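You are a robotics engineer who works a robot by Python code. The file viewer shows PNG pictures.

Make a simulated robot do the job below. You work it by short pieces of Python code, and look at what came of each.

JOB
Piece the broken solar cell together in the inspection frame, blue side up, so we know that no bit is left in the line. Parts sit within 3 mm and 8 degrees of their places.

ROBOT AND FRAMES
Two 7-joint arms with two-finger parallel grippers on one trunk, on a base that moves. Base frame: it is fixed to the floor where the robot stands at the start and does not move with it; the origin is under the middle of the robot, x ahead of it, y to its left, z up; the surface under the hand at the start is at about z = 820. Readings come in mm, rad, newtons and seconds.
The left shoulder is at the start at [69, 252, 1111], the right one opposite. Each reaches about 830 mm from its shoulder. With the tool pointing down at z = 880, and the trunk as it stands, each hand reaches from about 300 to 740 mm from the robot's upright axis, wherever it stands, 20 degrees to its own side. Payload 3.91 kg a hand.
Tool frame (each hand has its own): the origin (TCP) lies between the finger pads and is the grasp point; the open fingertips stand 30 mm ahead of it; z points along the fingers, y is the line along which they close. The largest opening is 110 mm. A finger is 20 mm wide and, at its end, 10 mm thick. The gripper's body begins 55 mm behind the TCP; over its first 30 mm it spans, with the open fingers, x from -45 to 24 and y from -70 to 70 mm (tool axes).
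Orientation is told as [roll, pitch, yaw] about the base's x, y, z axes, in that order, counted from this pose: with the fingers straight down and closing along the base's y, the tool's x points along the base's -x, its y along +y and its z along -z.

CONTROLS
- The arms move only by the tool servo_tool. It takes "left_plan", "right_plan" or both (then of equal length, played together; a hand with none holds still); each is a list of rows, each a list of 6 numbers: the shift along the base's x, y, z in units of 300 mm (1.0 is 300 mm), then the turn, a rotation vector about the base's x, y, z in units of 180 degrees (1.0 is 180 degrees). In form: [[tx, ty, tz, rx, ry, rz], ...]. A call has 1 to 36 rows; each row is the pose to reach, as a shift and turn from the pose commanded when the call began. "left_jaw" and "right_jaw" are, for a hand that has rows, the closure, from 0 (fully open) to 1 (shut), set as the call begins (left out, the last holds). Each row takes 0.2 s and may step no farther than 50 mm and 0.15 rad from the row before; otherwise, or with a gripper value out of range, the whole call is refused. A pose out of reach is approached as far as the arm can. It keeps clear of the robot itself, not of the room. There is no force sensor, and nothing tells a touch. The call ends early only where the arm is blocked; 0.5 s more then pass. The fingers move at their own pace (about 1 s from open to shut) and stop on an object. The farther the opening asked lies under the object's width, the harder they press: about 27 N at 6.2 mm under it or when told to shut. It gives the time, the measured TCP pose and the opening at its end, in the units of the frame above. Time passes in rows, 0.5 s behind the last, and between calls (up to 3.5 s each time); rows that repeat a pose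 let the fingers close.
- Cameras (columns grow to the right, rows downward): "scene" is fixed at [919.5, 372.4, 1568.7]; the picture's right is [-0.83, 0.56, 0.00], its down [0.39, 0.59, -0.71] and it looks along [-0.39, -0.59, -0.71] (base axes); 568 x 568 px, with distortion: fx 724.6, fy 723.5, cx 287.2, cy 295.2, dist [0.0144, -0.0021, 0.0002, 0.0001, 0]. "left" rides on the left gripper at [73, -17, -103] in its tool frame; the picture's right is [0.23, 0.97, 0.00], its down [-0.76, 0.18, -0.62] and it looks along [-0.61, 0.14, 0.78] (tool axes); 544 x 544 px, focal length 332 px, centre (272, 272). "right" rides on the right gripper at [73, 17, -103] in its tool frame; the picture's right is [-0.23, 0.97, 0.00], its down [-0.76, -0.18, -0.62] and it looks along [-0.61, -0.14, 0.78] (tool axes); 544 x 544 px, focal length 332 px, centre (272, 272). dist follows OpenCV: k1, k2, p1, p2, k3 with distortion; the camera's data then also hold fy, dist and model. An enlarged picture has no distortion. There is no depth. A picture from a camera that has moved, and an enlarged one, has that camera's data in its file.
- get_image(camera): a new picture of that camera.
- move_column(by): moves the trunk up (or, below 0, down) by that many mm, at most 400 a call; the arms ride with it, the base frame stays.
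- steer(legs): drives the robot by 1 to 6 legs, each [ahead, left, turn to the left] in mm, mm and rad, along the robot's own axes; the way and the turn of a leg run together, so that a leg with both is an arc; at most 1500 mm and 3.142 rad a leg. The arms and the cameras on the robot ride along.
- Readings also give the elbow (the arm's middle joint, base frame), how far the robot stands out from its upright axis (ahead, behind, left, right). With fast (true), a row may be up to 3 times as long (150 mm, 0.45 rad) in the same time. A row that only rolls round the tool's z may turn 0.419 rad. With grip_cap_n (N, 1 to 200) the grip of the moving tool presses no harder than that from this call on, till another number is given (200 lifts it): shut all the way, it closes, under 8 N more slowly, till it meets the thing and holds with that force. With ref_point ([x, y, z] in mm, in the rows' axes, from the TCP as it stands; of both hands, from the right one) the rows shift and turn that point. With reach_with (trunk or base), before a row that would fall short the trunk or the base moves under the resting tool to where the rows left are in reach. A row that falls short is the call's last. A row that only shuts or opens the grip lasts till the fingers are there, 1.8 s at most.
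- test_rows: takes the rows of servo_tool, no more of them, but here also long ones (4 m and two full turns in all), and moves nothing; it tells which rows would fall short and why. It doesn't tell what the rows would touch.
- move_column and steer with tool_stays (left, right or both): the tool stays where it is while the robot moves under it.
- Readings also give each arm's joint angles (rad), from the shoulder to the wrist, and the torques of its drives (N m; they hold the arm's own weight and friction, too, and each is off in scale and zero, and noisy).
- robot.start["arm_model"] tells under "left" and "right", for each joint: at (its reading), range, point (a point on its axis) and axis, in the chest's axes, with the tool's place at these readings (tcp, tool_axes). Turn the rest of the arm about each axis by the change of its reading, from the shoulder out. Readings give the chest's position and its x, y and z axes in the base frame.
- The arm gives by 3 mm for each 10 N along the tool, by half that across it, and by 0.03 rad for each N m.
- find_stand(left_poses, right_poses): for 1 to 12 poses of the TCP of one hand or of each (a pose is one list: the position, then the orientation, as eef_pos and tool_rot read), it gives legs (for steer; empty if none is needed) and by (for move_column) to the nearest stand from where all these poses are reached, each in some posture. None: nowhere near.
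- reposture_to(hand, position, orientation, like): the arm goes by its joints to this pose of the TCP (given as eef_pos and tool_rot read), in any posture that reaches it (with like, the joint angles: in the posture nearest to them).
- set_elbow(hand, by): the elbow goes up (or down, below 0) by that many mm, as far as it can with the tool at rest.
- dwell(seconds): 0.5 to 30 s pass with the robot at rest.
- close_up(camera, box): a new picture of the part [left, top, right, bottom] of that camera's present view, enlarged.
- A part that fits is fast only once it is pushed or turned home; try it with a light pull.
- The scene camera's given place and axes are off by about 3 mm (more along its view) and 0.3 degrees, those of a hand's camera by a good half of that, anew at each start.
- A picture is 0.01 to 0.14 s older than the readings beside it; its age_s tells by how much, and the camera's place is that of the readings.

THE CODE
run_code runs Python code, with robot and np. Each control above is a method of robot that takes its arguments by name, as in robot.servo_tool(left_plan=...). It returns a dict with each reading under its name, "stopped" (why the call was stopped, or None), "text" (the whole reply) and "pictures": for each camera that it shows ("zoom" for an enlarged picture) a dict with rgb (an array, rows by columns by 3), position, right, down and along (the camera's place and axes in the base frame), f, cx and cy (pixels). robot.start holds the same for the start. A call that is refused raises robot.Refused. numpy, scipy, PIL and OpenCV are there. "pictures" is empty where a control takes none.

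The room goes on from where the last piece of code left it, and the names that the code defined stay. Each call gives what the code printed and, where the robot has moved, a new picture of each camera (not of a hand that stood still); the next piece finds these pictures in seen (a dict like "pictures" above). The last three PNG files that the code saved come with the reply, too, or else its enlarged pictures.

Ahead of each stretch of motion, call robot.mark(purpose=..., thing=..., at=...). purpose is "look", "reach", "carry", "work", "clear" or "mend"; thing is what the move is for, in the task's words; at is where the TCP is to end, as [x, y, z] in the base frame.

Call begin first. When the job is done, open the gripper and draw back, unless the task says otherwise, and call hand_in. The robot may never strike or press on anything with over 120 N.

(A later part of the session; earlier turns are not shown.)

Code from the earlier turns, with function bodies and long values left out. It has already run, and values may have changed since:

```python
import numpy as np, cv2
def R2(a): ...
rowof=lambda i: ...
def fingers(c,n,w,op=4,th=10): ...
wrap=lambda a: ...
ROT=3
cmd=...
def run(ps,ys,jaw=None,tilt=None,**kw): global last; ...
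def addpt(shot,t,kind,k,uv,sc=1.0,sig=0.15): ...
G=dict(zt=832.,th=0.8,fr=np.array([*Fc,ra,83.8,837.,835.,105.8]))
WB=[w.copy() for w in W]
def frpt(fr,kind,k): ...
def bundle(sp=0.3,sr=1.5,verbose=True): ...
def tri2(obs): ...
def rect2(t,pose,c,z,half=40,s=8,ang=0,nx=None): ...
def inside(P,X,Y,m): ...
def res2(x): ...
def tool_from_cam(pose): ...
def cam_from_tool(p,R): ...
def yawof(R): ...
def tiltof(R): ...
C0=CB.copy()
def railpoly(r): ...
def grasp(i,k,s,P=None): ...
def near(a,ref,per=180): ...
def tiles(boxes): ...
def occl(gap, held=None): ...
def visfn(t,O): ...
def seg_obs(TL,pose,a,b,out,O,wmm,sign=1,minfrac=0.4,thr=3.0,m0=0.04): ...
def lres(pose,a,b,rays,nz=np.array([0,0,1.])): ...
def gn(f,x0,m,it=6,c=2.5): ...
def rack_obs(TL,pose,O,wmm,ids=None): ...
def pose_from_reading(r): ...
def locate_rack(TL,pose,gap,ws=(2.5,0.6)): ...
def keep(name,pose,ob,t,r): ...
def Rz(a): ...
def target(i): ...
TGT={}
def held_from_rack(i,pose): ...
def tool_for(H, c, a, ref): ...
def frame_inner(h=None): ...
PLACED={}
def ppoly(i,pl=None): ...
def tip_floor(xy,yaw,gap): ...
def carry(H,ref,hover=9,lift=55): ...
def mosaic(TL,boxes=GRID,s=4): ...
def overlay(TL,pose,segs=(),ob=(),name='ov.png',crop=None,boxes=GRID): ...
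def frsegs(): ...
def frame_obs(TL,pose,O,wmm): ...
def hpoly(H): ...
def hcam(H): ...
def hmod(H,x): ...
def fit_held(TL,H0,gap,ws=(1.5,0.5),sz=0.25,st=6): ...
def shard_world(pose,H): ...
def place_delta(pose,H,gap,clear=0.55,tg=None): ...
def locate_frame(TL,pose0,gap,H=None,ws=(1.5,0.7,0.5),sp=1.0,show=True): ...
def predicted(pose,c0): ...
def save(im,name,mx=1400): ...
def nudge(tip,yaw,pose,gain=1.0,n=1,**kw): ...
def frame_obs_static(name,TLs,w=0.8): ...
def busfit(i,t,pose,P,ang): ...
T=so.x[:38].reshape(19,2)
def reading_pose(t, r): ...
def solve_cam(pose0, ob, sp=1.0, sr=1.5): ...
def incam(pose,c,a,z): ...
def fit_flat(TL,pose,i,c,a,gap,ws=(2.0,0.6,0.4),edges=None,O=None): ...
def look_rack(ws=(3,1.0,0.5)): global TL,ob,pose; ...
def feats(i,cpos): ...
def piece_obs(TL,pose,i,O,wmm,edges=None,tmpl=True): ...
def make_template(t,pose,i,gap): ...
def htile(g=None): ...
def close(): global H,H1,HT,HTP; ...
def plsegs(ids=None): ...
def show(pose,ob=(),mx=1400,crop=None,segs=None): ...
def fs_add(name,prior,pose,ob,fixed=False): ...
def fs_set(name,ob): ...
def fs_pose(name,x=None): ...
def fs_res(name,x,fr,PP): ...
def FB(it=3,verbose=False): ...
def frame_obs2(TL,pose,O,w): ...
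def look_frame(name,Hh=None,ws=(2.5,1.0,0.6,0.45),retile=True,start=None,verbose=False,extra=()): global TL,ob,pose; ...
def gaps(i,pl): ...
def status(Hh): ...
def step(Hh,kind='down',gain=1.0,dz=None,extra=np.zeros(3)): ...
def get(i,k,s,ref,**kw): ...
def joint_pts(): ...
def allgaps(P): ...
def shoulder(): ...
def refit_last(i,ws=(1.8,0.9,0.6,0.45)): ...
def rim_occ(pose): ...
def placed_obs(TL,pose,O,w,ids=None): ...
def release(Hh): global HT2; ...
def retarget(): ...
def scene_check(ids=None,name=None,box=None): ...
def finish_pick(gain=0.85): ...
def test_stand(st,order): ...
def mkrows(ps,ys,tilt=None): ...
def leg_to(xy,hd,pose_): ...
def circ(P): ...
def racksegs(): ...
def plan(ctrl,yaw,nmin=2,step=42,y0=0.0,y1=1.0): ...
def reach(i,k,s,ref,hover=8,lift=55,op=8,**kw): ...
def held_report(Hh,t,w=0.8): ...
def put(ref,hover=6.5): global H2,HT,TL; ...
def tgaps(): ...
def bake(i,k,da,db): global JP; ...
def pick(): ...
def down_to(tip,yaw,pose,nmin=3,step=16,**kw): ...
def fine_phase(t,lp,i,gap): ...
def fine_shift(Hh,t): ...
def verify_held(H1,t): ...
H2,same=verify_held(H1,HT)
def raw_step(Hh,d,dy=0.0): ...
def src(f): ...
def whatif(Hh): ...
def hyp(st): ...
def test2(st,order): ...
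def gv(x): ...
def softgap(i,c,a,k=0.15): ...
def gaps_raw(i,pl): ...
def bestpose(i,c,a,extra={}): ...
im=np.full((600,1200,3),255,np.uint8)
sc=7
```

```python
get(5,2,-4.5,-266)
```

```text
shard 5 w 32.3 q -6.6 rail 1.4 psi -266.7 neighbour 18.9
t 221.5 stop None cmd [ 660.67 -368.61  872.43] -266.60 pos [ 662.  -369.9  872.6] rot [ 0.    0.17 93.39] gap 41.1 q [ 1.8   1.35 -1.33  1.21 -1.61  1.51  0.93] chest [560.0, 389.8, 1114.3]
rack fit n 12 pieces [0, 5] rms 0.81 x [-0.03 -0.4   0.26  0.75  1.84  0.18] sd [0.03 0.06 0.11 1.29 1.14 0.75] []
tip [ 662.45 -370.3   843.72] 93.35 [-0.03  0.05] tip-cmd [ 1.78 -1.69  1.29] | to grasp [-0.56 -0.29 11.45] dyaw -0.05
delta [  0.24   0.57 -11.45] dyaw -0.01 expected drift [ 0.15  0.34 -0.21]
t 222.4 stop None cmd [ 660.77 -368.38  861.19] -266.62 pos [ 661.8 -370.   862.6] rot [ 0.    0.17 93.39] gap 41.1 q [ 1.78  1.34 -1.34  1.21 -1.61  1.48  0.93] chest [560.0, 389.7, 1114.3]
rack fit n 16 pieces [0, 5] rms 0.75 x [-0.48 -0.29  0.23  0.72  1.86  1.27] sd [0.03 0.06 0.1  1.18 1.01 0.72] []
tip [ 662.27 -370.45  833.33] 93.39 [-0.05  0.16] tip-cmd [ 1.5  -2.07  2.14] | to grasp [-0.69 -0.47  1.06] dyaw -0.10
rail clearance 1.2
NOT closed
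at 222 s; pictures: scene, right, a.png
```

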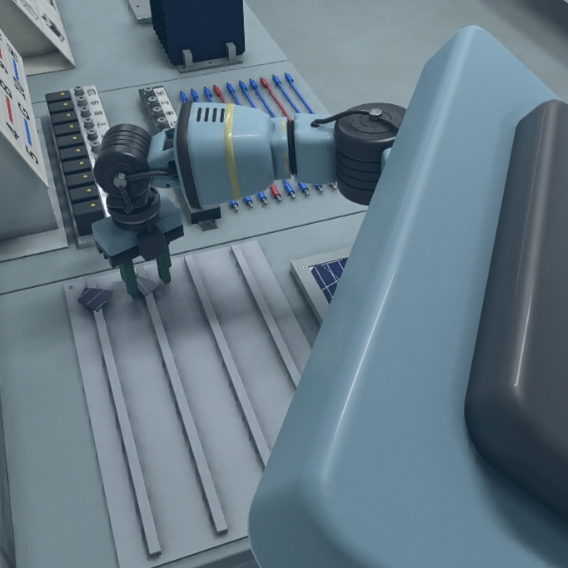

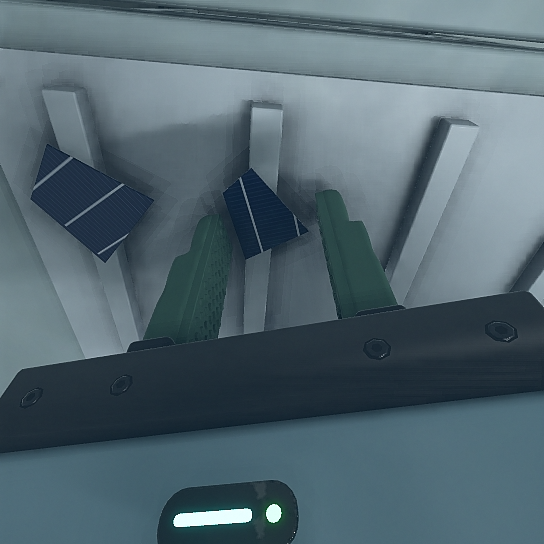

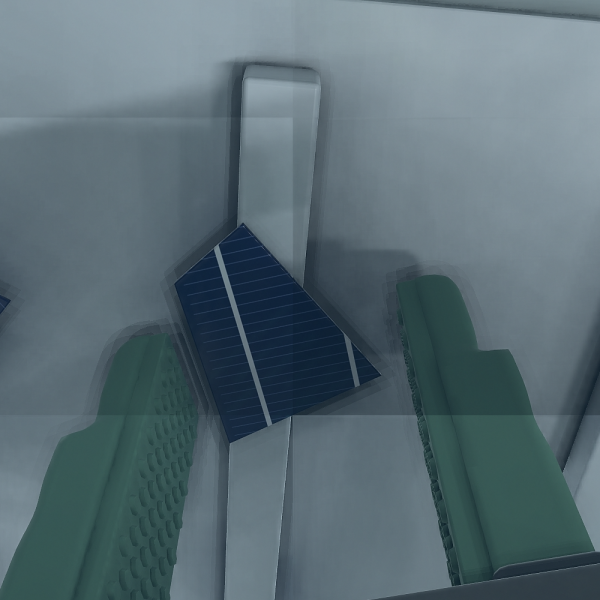

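```python
finish_pick()
```

```text
delta [ 0.36  0.61 -0.91] dyaw -0.08
t 222.9 stop None cmd [ 661.13 -367.77  860.28] -266.70 pos [ 662.6 -368.6  860.4] rot [ 0.    0.17 93.39] gap 41.1 q [ 1.77  1.35 -1.34  1.21 -1.61  1.48  0.93] chest [560.0, 389.7, 1114.3]
rack fit n 16 pieces [0, 5] rms 0.76 x [-0.46 -0.8   0.19  0.6   2.01  1.06] sd [0.03 0.06 0.1  1.18 1.01 0.73] []
tip [ 662.9  -369.54  832.  ] 93.41 [-0.06  0.13] tip-cmd [ 1.77 -1.77  1.72] | to grasp [ 0.18  0.22 -0.26] dyaw -0.11
rail clearance 1.5
template [('e', 0, [-0.0, -0.03]), ('e', 1, [0.05, -0.08]), ('e', 2, [0.06, 0.05]), ('e', 3, [-0.07, -0.02]), ('b', 1, [0.05, -0.04]), ('b', 0, [0.06, 0.15]), ('b', 3, [-0.1, -0.11]), ('b', 2, [0.2, 0.22])]
t 224.5 stop None cmd [ 661.13 -367.77  860.28] -266.70 pos [ 662.6 -368.6  860.4] rot [ 0.    0.17 93.39] gap 32.1 q [ 1.77  1.35 -1.34  1.21 -1.61  1.48  0.93] chest [560.0, 389.7, 1114.3]
held: n 8 rms 0.07 x [ 0.11 -0.25 -0.   -0.68 -0.17  4.53] sd [0.07 0.03 0.13 5.87 4.41 2.23]
    []
width 32.3 held t [ 4.8  -3.67 -3.37]
at 225 s; pictures: scene, right, a.png
```

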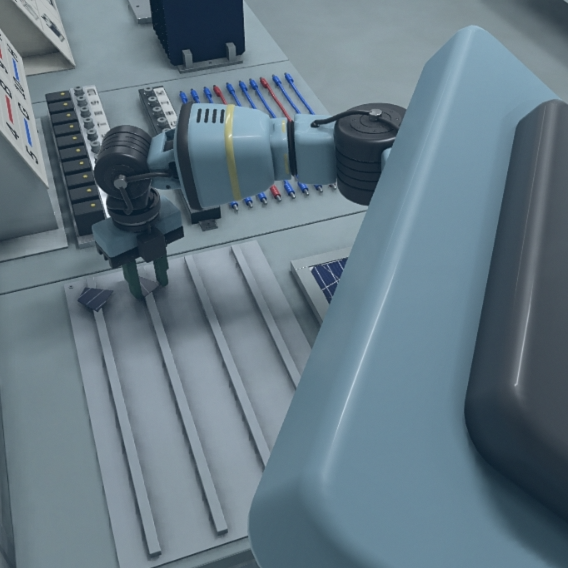

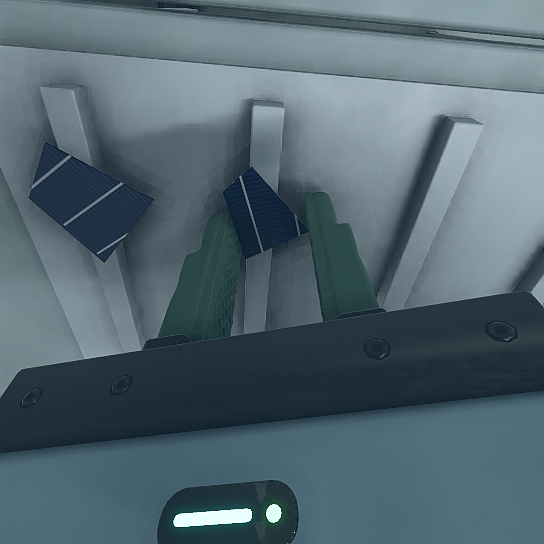

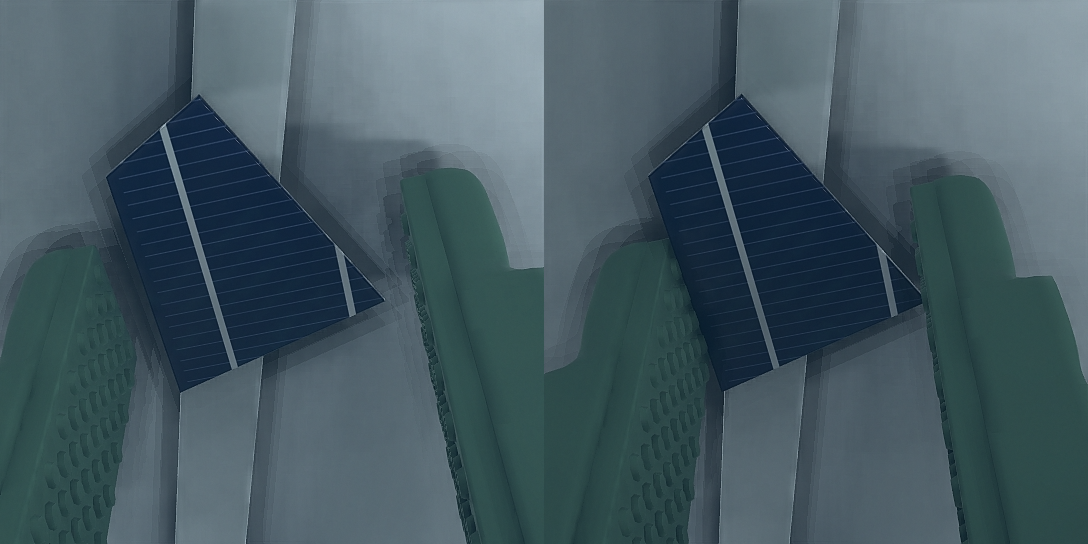

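```python
put(-104)
```

```text
t 230.6 stop None cmd [ 320.26 -158.64  874.45] -103.81 pos [ 320.9 -160.4  874.2] rot [  -0.06    0.4  -103.76] gap 32.1 q [ 1.66  2.54 -1.69  2.18 -1.46  1.08 -2.19] chest [560.1, 389.7, 1113.6]
in hand: bus [[0.01, -0.0], [0.01, -0.0], [0.0, -0.01], [0.0, -0.0]] fine [0.04 0.03 0.05 0.03 0.04] amp 1.18 1.19
p5_106 n 157 frame edges [1] pieces [1, 2, 3, 6, 7, 8, 9, 10, 11, 12, 13, 14, 15, 16, 17] med 0.44 bad 1 x [ 0.5   0.19  0.56 -0.51  1.54 -2.22] sd [0.09 0.09 0.12]
  tip [ 321.83 -160.17  845.65] -103.86 [0.33 0.06] tip-cmd [ 1.56 -1.52  1.2 ]
shard err [ 0.18 -0.93] 0.05 deg tilt [-0.25 -0.24] tip above support 6.14 shard top above floor 11.89
delta [-0.18  0.93 -5.09] dyaw -0.01 expected drift [-0.1   0.47  0.2 ]
t 231.6 stop None cmd [ 320.18 -158.18  869.17] -103.82 pos [ 321.  -160.3  868.1] rot [  -0.11    0.23 -103.82] gap 32.1 q [ 1.66  2.53 -1.7   2.17 -1.48  1.07 -2.18] chest [560.1, 389.7, 1113.6]
p5_107 n 150 frame edges [1] pieces [1, 2, 3, 6, 7, 8, 9, 10, 11, 12, 13, 14, 15, 16, 17] med 0.44 bad 2 x [ 0.44 -0.02  0.19  1.03  0.69 -1.07] sd [0.09 0.09 0.12]
  tip [ 322.28 -159.91  840.43] -103.85 [0.29 0.05] tip-cmd [ 2.1  -1.73  1.26]
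  commanded [-0.08  0.46 -5.28] -0.01 moved [ 0.46  0.26 -5.22] 0.01 dq [  2.  -7. -15.  -1. -13. -14.   7.] tau [-5.49, 6.0, 7.14, -1.01]
shard err [ 0.63 -0.67] 0.06 deg tilt [-0.21 -0.22] tip above support 0.92 shard top above floor 6.68
  gaps if dropped now {11: -0.05, 13: 0.25, 7: 1.42, 8: 0.55, 'rimu': 1.65}
at 232 s; pictures: scene, right, a.png
```

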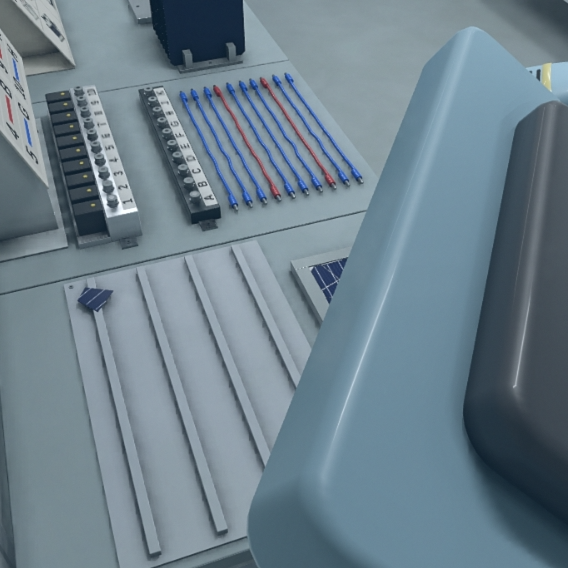

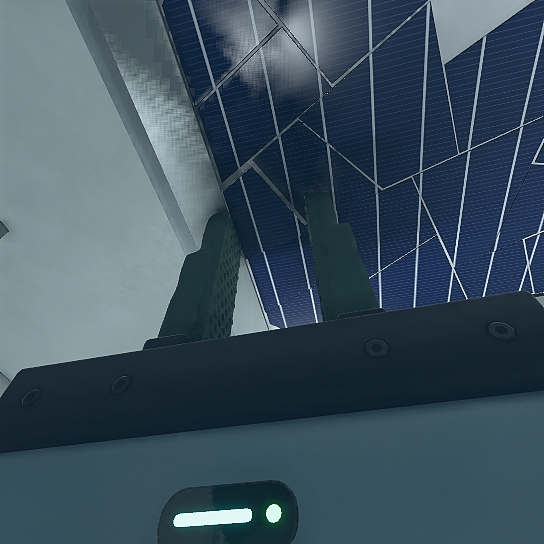

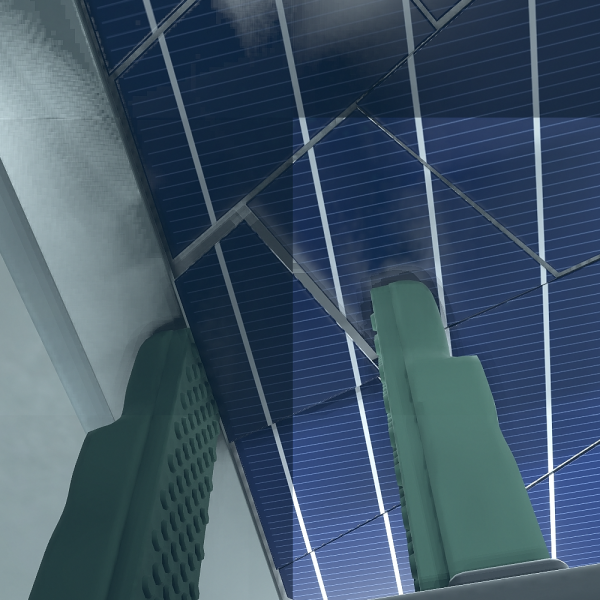

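```python
step(H2,'nudge',gain=0.65,dz=0.2)
```

```text
shard err [ 0.63 -0.67] 0.06 deg tilt [-0.21 -0.22] tip above support 0.92 shard top above floor 6.68
delta [-0.42  0.44  0.13] dyaw -0.04
t 232.2 stop None cmd [ 319.77 -157.74  869.3 ] -103.85 pos [ 320.4 -160.   869.1] rot [  -0.11    0.23 -103.82] gap 32.1 q [ 1.66  2.53 -1.71  2.17 -1.48  1.07 -2.18] chest [560.1, 389.7, 1113.6]
p5_108 n 152 frame edges [1] pieces [1, 2, 3, 6, 7, 8, 9, 10, 11, 12, 13, 14, 15, 16, 17] med 0.45 bad 1 x [ 0.23  0.61 -0.49  0.6   0.02 -1.09] sd [0.09 0.09 0.12]
  tip [ 321.38 -159.46  840.46] -103.88 [0.29 0.06] tip-cmd [ 1.61 -1.72  1.16]
  commanded [-0.42  0.44  0.13] -0.04 moved [-0.91  0.45  0.02] -0.03 dq [ 0.  2. -2.  0.  0.  0. -2.] tau [-6.15, 7.09, 7.16, -0.66]
shard err [-0.27 -0.22] 0.03 deg tilt [-0.21 -0.23] tip above support 0.94 shard top above floor 6.70
  gaps if dropped now {11: 0.42, 13: 1.04, 7: 0.78, 8: 1.03, 'rimu': 0.66}
at 232 s; pictures: scene, a.png
```

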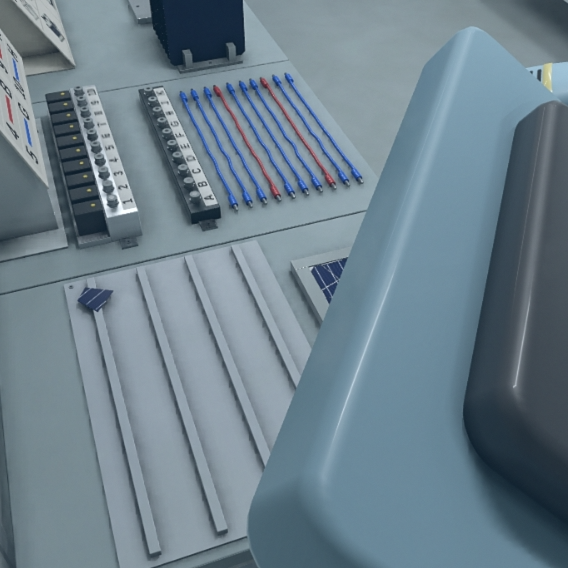

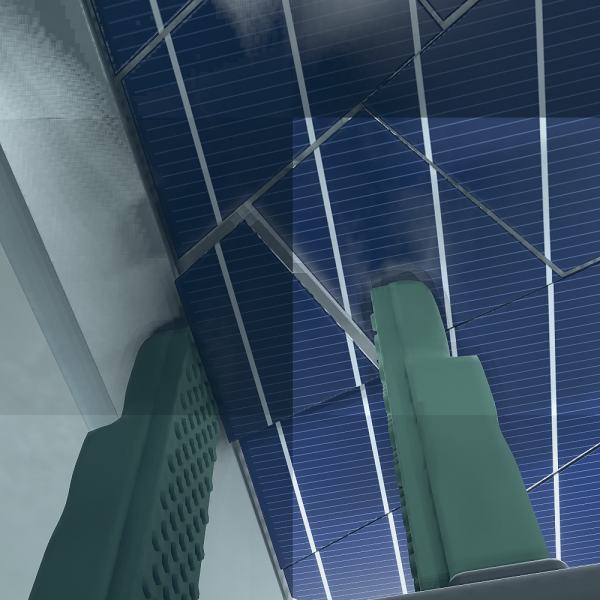

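```python
release(H2)
```

```text
t 232.8 stop None cmd [ 319.77 -157.74  869.3 ] -103.85 pos [ 320.2 -159.7  869. ] rot [   0.4     0.23 -103.88] gap 39.1 q [ 1.66  2.54 -1.71  2.18 -1.48  1.06 -2.19] chest [560.1, 389.7, 1113.6]
q5_109 n 156 frame edges [1] pieces [1, 2, 3, 6, 7, 8, 9, 10, 11, 12, 13, 14, 15, 16, 17] med 0.43 bad 1 x [ 0.27  0.7   0.64 -1.05  0.36 -1.26] sd [0.09 0.09 0.12]
  tip [ 321.3  -159.24  840.44] -103.90 [ 0.02 -0.38] tip-cmd [ 1.54 -1.5   1.15]
  hand moved [-0.08  0.22 -0.01]
flat 5 n 8 rms 0.89 moved [0.29 0.34] 0.14 deg sd [0.02 0.04 0.06] | off target [0.29 0.06] -0.04 deg
    []
q5_109 n 197 frame edges [1] pieces [1, 2, 3, 5, 6, 7, 8, 9, 10, 11, 12, 13, 14, 15, 16, 17] med 0.44 bad 1 x [ 0.27  0.71  0.66 -1.07  0.58 -1.3 ] sd [0.09 0.09 0.11]
  tip [ 321.3  -159.23  840.47] -103.90 [ 0.01 -0.36] tip-cmd [ 1.54 -1.49  1.17]
  drop [0.28 0.36] 0.16 off nominal [0.28 0.08] -0.03 gaps {11: 0.82, 13: 0.63, 7: 0.46, 8: 1.34, 'rimu': 0.82}
held: n 8 rms 0.22 x [-0.3  -0.09  0.64 -0.35 -0.5  -1.49] sd [0.14 0.05 0.29 7.99 7.46 2.37]
    []
retarget: min gap 0.26 (rim 0.33) max 1.76, largest shift 0.31
at 233 s; pictures: scene, right, a.png
```

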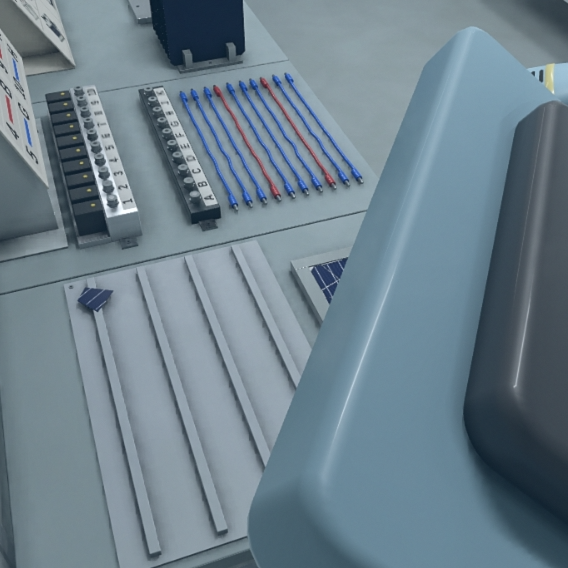

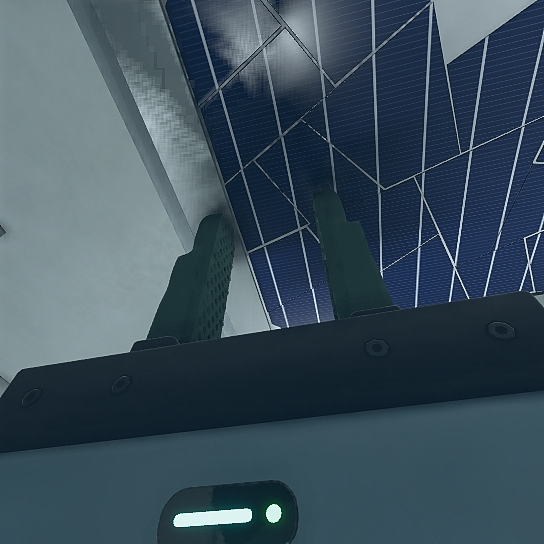

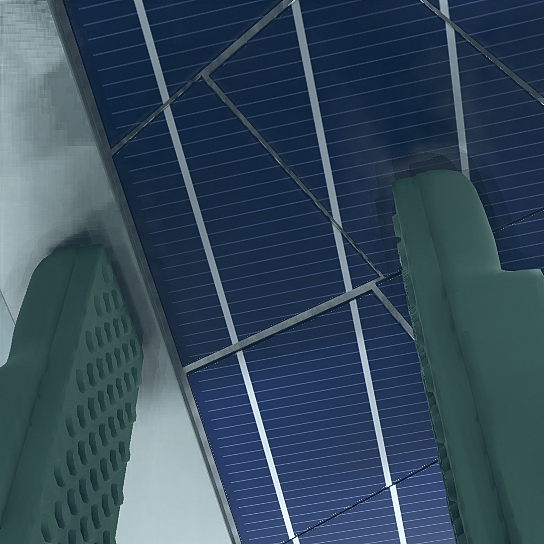

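```python
TGT[0]=bestpose(0,*TGT[0])
get(0,1,-7,-143)
```

```text
best 0 [0.07 0.14 0.04] {18: 0.8, 17: 0.71, 3: 0.68, 1: 1.32, 'rimv': 0.69}
shard 0 w 42.2 q -7.6 rail 1.8 psi -142.8 neighbour 99.0
t 236.7 stop None cmd [ 732.5  -397.08  872.12] -142.66 pos [ 732.8 -397.8  871.2] rot [  -0.11    0.11 -142.78] gap 50.1 q [ 1.71  1.   -0.92  0.77 -1.94  1.65 -1.4 ] chest [561.0, 390.5, 1115.6]
rack fit n 6 pieces [0] rms 0.62 x [ 1.4  -0.49  0.14  0.14 -0.58  0.81] sd [0.07 0.05 0.16 1.45 1.44 1.63] []
tip [ 734.6  -398.97  842.09] -142.72 [ 0.22 -0.05] tip-cmd [ 2.1  -1.89 -0.03] | to grasp [ 0.07 -0.49  9.83] dyaw -0.04
delta [-0.23  0.47 -9.83] dyaw -0.01 expected drift [-0.15  0.31  0.85]
t 237.8 stop None cmd [ 732.42 -396.92  861.44] -142.67 pos [ 734.4 -400.4  861.9] rot [   0.      0.23 -142.72] gap 50.1 q [ 1.69  0.99 -0.92  0.76 -1.94  1.63 -1.41] chest [561.0, 390.5, 1115.6]
rack fit n 8 pieces [0] rms 0.57 x [-0.51  0.93 -0.86  0.07 -0.77  0.85] sd [0.07 0.04 0.14 1.44 1.41 1.47] []
tip [ 734.54 -399.11  832.69] -142.67 [ 0.12 -0.18] tip-cmd [ 2.12 -2.19  1.25] | to grasp [ 0.23 -0.59  0.42] dyaw -0.09
rail clearance 2.2
template [('e', 0, [-0.1, 0.07]), ('e', 1, [0.04, -0.09]), ('e', 2, [0.09, -0.07]), ('e', 3, [-0.06, 0.04]), ('b', 1, [0.03, 0.02]), ('b', 0, [0.08, 0.1]), ('b', 3, [0.02, 0.0]), ('b', 2, [0.09, 0.12]), ('b', 5, [0.02, -0.0]), ('b', 4, [0.1, 0.11])]
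t 238.7 stop None cmd [ 732.42 -396.92  861.44] -142.67 pos [ 734.4 -400.4  861.8] rot [   0.      0.23 -142.72] gap 41.9 q [ 1.69  0.99 -0.92  0.76 -1.94  1.63 -1.41] chest [561.0, 390.5, 1115.6]
held: n 10 rms 0.17 x [ 0.05  0.62 -0.13  0.98 -1.93 -5.39] sd [0.06 0.02 0.1  5.28 3.54 2.05]
    []
width 42.2 held t [ 7.3  -2.42 -2.78]
at 239 s; pictures: scene, right, a.png
```

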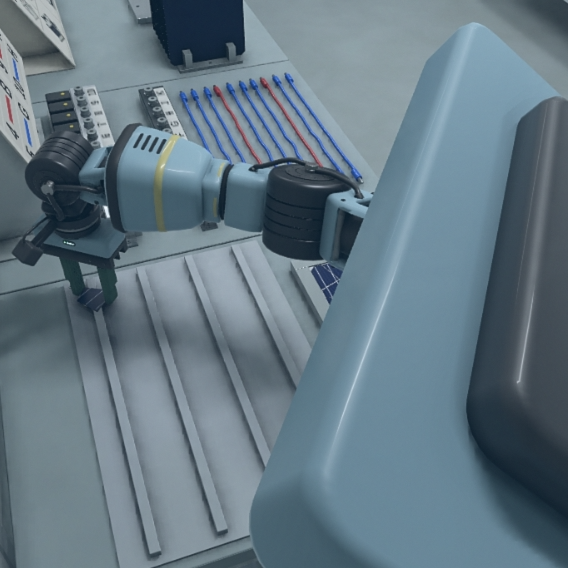

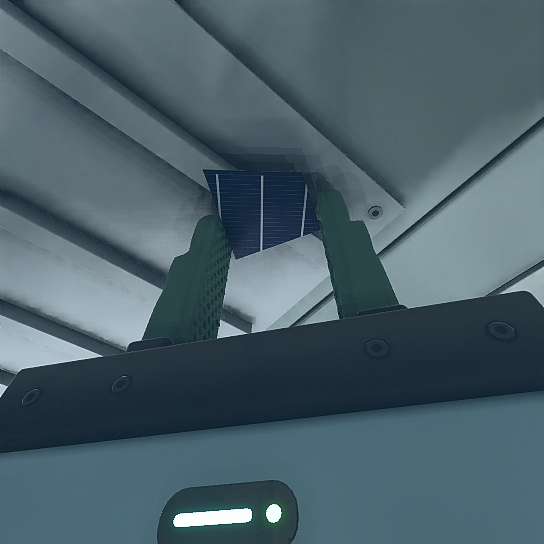

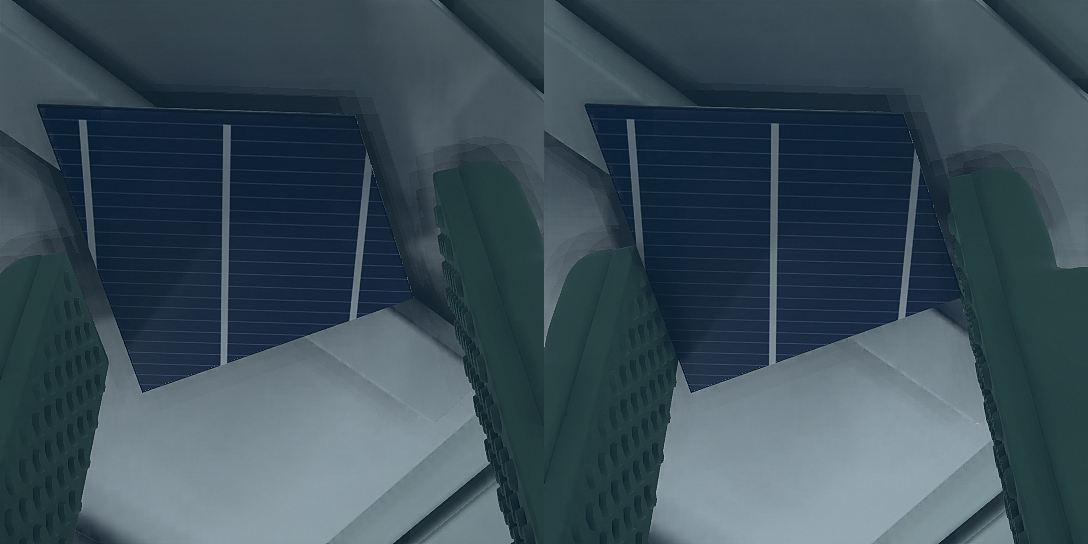

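```python
put(-90)
```

```text
t 242.2 stop None cmd [ 423.51 -116.61  872.75] -89.37 pos [ 424.4 -119.2  872.5] rot [  0.06   0.06 -89.61] gap 41.9 q [ 1.51  2.38 -1.54  2.43 -1.58  1.02 -1.97] chest [560.3, 389.2, 1113.9]
in hand: bus [[0.0, 0.01], [0.02, 0.02], [-0.01, -0.0], [-0.01, 0.0], [-0.03, -0.03], [-0.02, -0.02]] fine [0.1  0.1  0.1  0.11 0.09] amp 1.17 1.43
p0_112 n 114 frame edges [1, 2, 3] pieces [1, 3, 4, 5, 7, 8, 10, 11, 12, 13, 14, 16, 17, 18] med 0.35 bad 0 x [-0.04  0.56 -0.49  1.03  2.31 -0.2 ] sd [0.09 0.09 0.11]
  tip [ 425.12 -119.15  843.41] -89.61 [0.07 0.13] tip-cmd [ 1.61 -2.54  0.67]
shard err [ 0.18 -1.7 ] -0.14 deg tilt [ 0.3  -0.13] tip above support 5.72 shard top above floor 9.05
delta [-0.16  1.7  -4.67] dyaw 0.03 expected drift [-0.11  0.96  0.47]
t 243.2 stop None cmd [ 423.45 -115.87  867.61] -89.34 pos [ 425.1 -118.2  866.7] rot [  0.06   0.06 -89.61] gap 41.9 q [ 1.51  2.37 -1.56  2.43 -1.6   1.   -1.95] chest [560.3, 389.2, 1113.9]
p0_113 n 112 frame edges [1, 2, 3] pieces [1, 3, 4, 5, 7, 8, 10, 11, 12, 13, 16, 17, 18] med 0.37 bad 0 x [ 0.13  0.52  0.67  0.64  2.66 -1.3 ] sd [0.09 0.09 0.11]
  tip [ 425.45 -117.66  838.35] -89.64 [0.07 0.14] tip-cmd [ 2.   -1.79  0.74]
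  commanded [-0.06  0.74 -5.14] 0.03 moved [ 0.33  1.49 -5.06] -0.04 dq [ -4.  -9. -17.   3. -20. -14.  16.] tau [-3.26, 7.57, 6.52, -0.45]
shard err [ 0.52 -0.2 ] -0.18 deg tilt [ 0.31 -0.13] tip above support 0.67 shard top above floor 4.00
  gaps if dropped now {18: 0.28, 17: 1.3, 3: 0.33, 1: 1.77, 'rimv': 0.67}
at 243 s; pictures: scene, right, a.png
```

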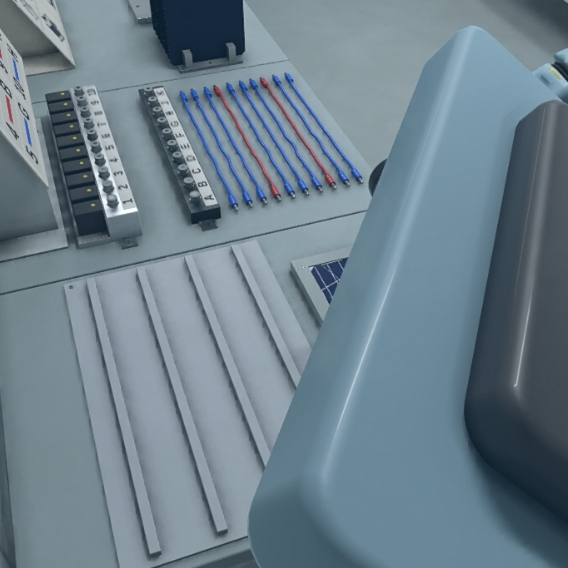

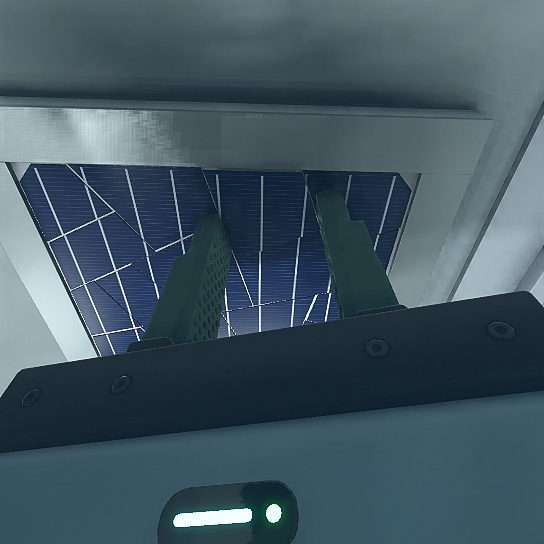

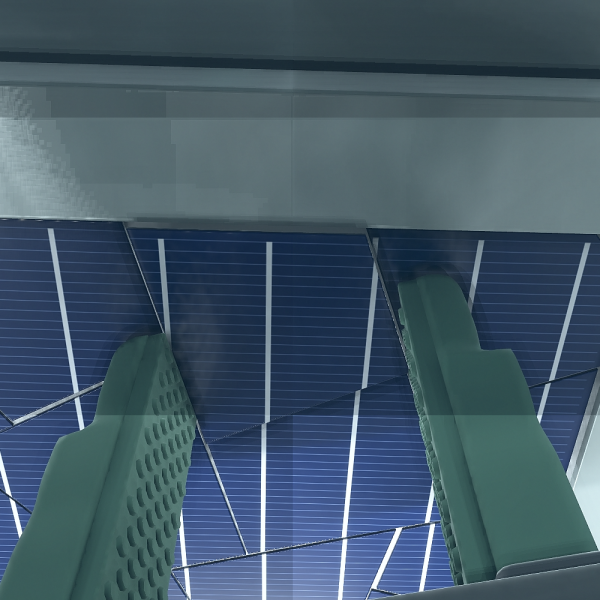

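```python
release(H2)
```

```text
t 243.8 stop None cmd [ 423.45 -115.87  867.61] -89.34 pos [ 425.  -118.3  866.6] rot [  0.06   0.06 -89.61] gap 48.7 q [ 1.51  2.37 -1.56  2.43 -1.6   1.   -1.95] chest [560.4, 389.2, 1113.9]
q0_114 n 114 frame edges [1, 2, 3] pieces [1, 3, 4, 5, 7, 8, 10, 11, 12, 13, 16, 17, 18] med 0.35 bad 0 x [ 0.16  0.58  0.71  0.65  2.9  -1.31] sd [0.09 0.09 0.11]
  tip [ 425.42 -117.76  838.3 ] -89.65 [0.06 0.15] tip-cmd [ 1.97 -1.89  0.69]
  hand moved [-0.04 -0.1  -0.06]
flat 0 n 9 rms 0.93 moved [-0.12 -0.53] 0.04 deg sd [0.02 0.05 0.05] | off target [ 0.16 -0.68] -0.14 deg
    [('e', 3, [-0.18, -0.17])]
q0_114 n 161 frame edges [1, 2, 3] pieces [0, 1, 3, 4, 5, 7, 8, 10, 11, 12, 13, 16, 17, 18] med 0.36 bad 2 x [ 0.16  0.61  0.71  0.37  2.91 -1.12] sd [0.09 0.09 0.11]
  tip [ 425.42 -117.73  838.29] -89.64 [0.05 0.15] tip-cmd [ 1.97 -1.86  0.68]
  drop [-0.14 -0.55] 0.04 off nominal [ 0.14 -0.7 ] -0.13 gaps {18: 0.5, 17: 1.15, 3: -0.16, 1: 1.64, 'rimv': 1.26}
held: n 9 rms 0.65 x [  0.43   0.08  -0.19  -7.84 -24.12  -1.77] sd [0.14 0.03 0.15 7.07 8.96 2.11]
    []
at 244 s; pictures: scene, right, a.png
```

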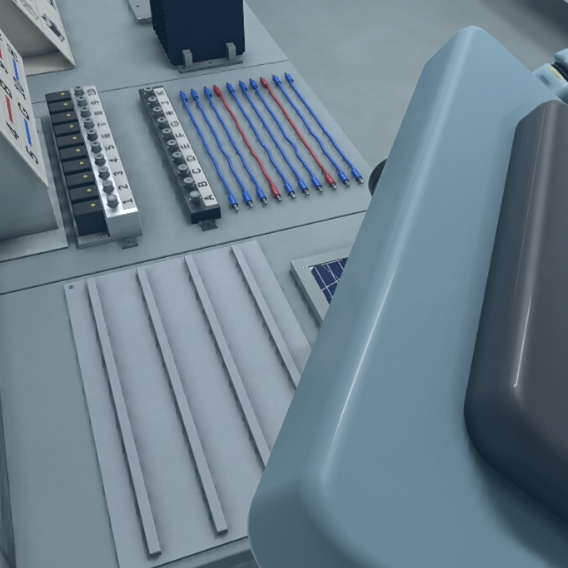

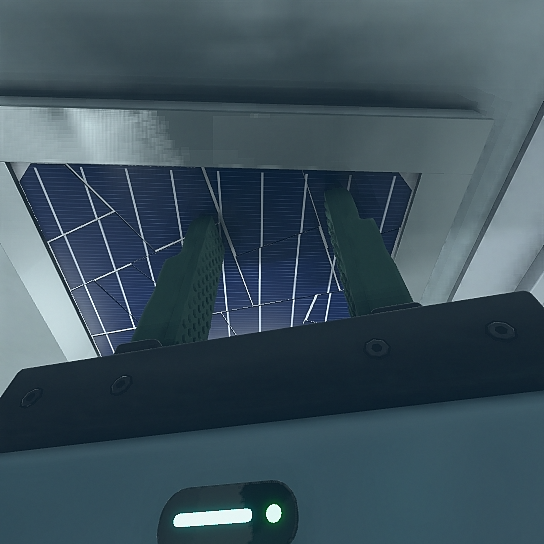

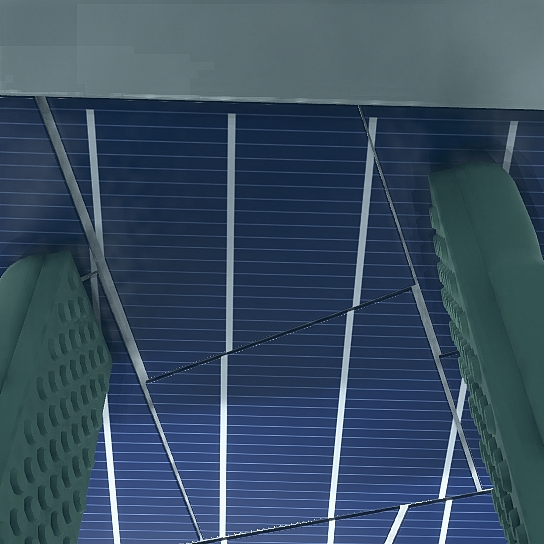

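```python
def zoom(box,cam='right'): return robot.close_up(camera=cam,box=[float(v) for v in box])['pictures']['zoom']
Z1=zoom([222,215,282,275]); Z2=zoom([270,200,330,260]); Z3=zoom([195,150,255,210]); Z4=zoom([280,150,340,210])
def br(im): return np.clip((im.astype(float)/255)**0.7*1.25*255,0,255).astype(np.uint8)
save(np.vstack([np.hstack([br(Z3['rgb']),br(Z4['rgb'])]),np.hstack([br(Z1['rgb']),br(Z2['rgb'])])]),'a.png',1200)
```

```text
at 244 s; pictures: a.png
```

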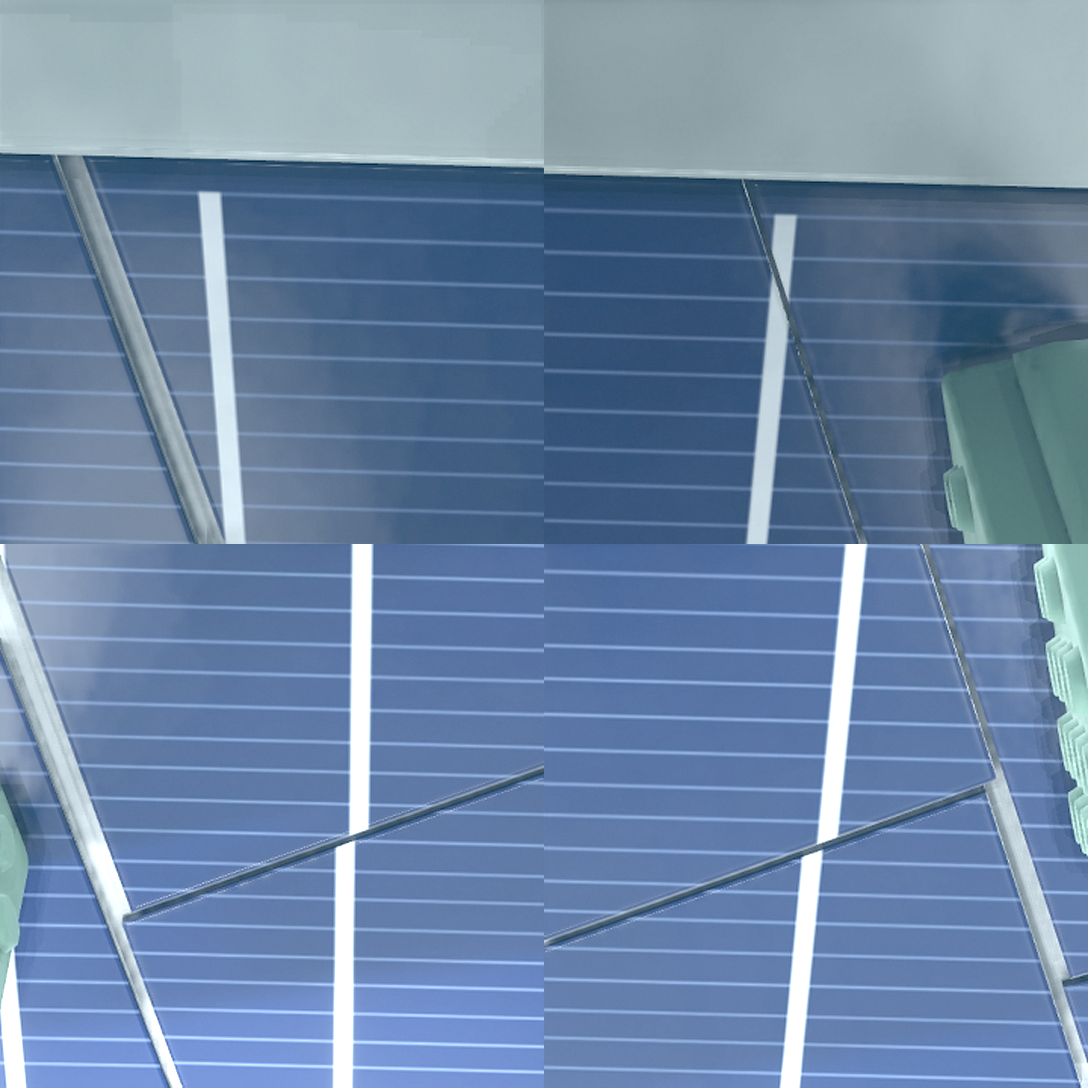

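```python
s0=cmd['p'].copy(); e=s0+[-48,8,160]
ps=[s0+[0,0,14],s0+[-2,0,46],s0+[-13,2,84],s0+[-29,5,120],s0+[-42,7,147],e]; ys=list(cmd['yaw']+np.array([0,0,0,0,0,0.]))
tt=robot.test_rows(right_plan=mkrows(ps,ys)); print(tt['text'][:200])
if 'every row' in tt['text']:
    robot.mark(purpose='clear',thing='solar cell',at=[float(v) for v in e])
    run(ps,ys,jaw=0.0)
```

```text
every row is in reach
t 245.5 stop None cmd [ 375.45 -107.87 1027.61] -89.34 pos [ 376.7 -110.1 1025.6] rot [  0.06   0.06 -89.61] gap 109.9 q [ 1.97  2.57 -1.12  2.35 -1.23  1.77 -2.17] chest [560.9, 390.0, 1113.1]
at 246 s; pictures: scene, right
```

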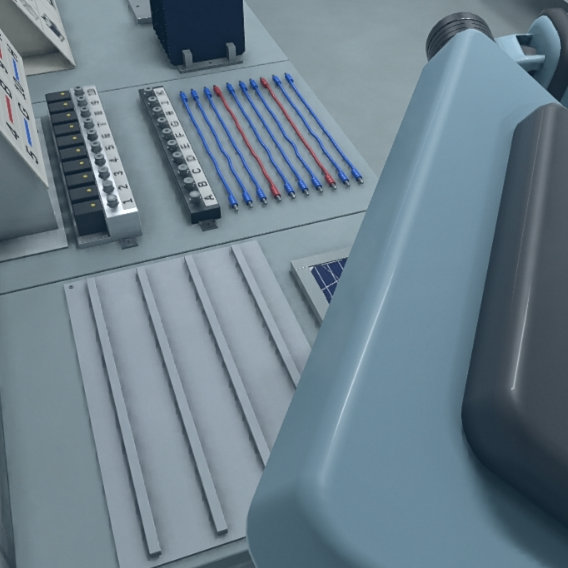

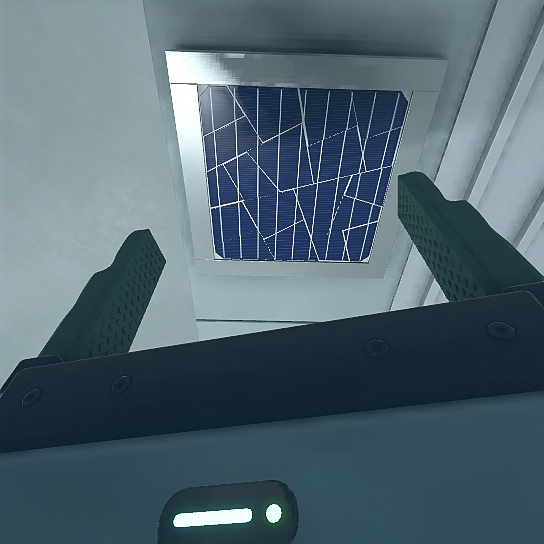

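```python
tl=[zoom([x,y,x+90,y+90]) for y in (66,136,196) for x in (180,255,335)]
fr=G['fr']; zt_=fr[5]+G['th']; N=1100; sc=N/200
uu,vv=np.meshgrid((np.arange(N)-N/2)/sc,-(np.arange(N)-N/2)/sc)
Wp=np.c_[np.c_[uu.ravel(),vv.ravel()]@R2(fr[2]).T+fr[:2],np.full(N*N,zt_)]
out=np.zeros((N*N,3)); ws=np.zeros(N*N)
for t in tl:
    d=Wp-t['position']; z=d@t['along']; x=t['f']*(d@t['right'])/z+t['cx']; y=t['f']*(d@t['down'])/z+t['cy']; h_,w_=t['rgb'].shape[:2]
    w=np.clip(np.minimum(np.minimum(x,w_-1-x),np.minimum(y,h_-1-y)),0,60)
    im=cv2.remap(t['rgb'],x.reshape(N,N).astype(np.float32),y.reshape(N,N).astype(np.float32),cv2.INTER_LINEAR).reshape(-1,3)
    out+=im*w[:,None]; ws+=w
top=(out/np.maximum(ws,1e-6)[:,None]).reshape(N,N,3).astype(np.uint8); save(br(top),'a.png',1100)
Rr=R2(fr[2]+ROT*np.pi/2)
for i in range(19):
    c=fr[:2]+Rr@np.array(T[i])[:2]; e_=PLACED[i][0]-c
    P1=ppoly(i); P0=ppoly(i,(c,target(i)[1]))
    print(i,'off %.2f mm'%np.linalg.norm(e_),'turn %.2f deg'%wrap(np.degrees(PLACED[i][1]-target(i)[1])),'worst corner %.2f'%np.linalg.norm(P1-P0,axis=1).max())
```

```text
0 off 0.52 mm turn -0.13 deg worst corner 0.57
1 off 0.53 mm turn 0.37 deg worst corner 0.75
2 off 0.63 mm turn 0.05 deg worst corner 0.65
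3 off 0.54 mm turn -0.30 deg worst corner 0.70
4 off 0.57 mm turn -0.15 deg worst corner 0.61
5 off 0.52 mm turn -0.03 deg worst corner 0.53
6 off 0.48 mm turn -0.28 deg worst corner 0.63
7 off 0.24 mm turn -0.34 deg worst corner 0.43
8 off 0.85 mm turn -0.20 deg worst corner 0.95
9 off 0.31 mm turn 0.07 deg worst corner 0.34
10 off 0.35 mm turn 0.29 deg worst corner 0.49
11 off 0.22 mm turn -0.08 deg worst corner 0.26
12 off 0.71 mm turn -0.24 deg worst corner 0.81
13 off 0.35 mm turn -0.34 deg worst corner 0.53
14 off 0.45 mm turn 0.51 deg worst corner 0.67
15 off 0.65 mm turn 0.02 deg worst corner 0.66
16 off 0.98 mm turn 0.36 deg worst corner 1.14
17 off 0.87 mm turn -0.47 deg worst corner 1.10
18 off 0.79 mm turn 0.11 deg worst corner 0.84
at 246 s; pictures: a.png
```

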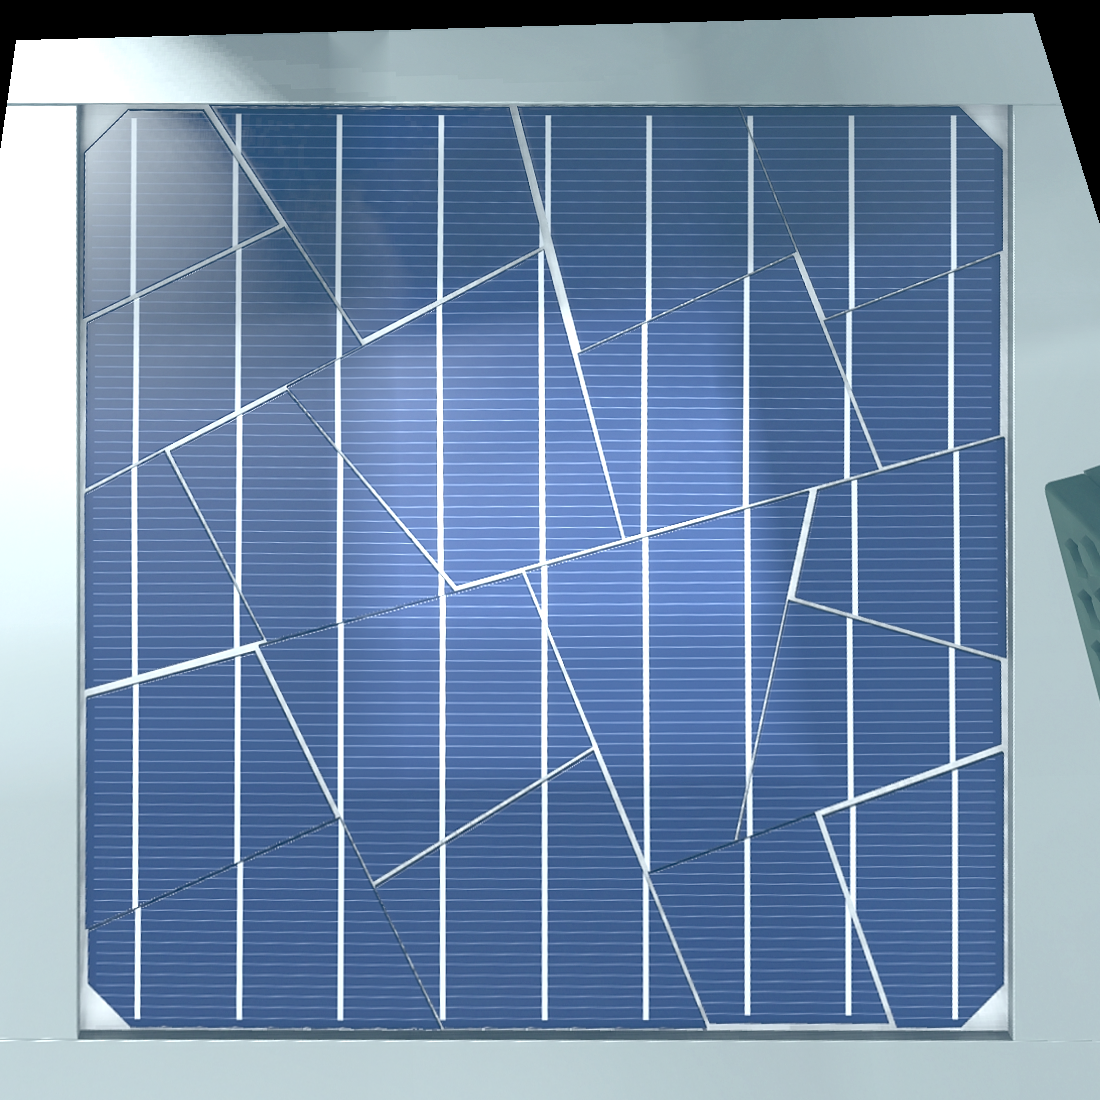

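Request:
hand_in()

```text
Handed in.
```

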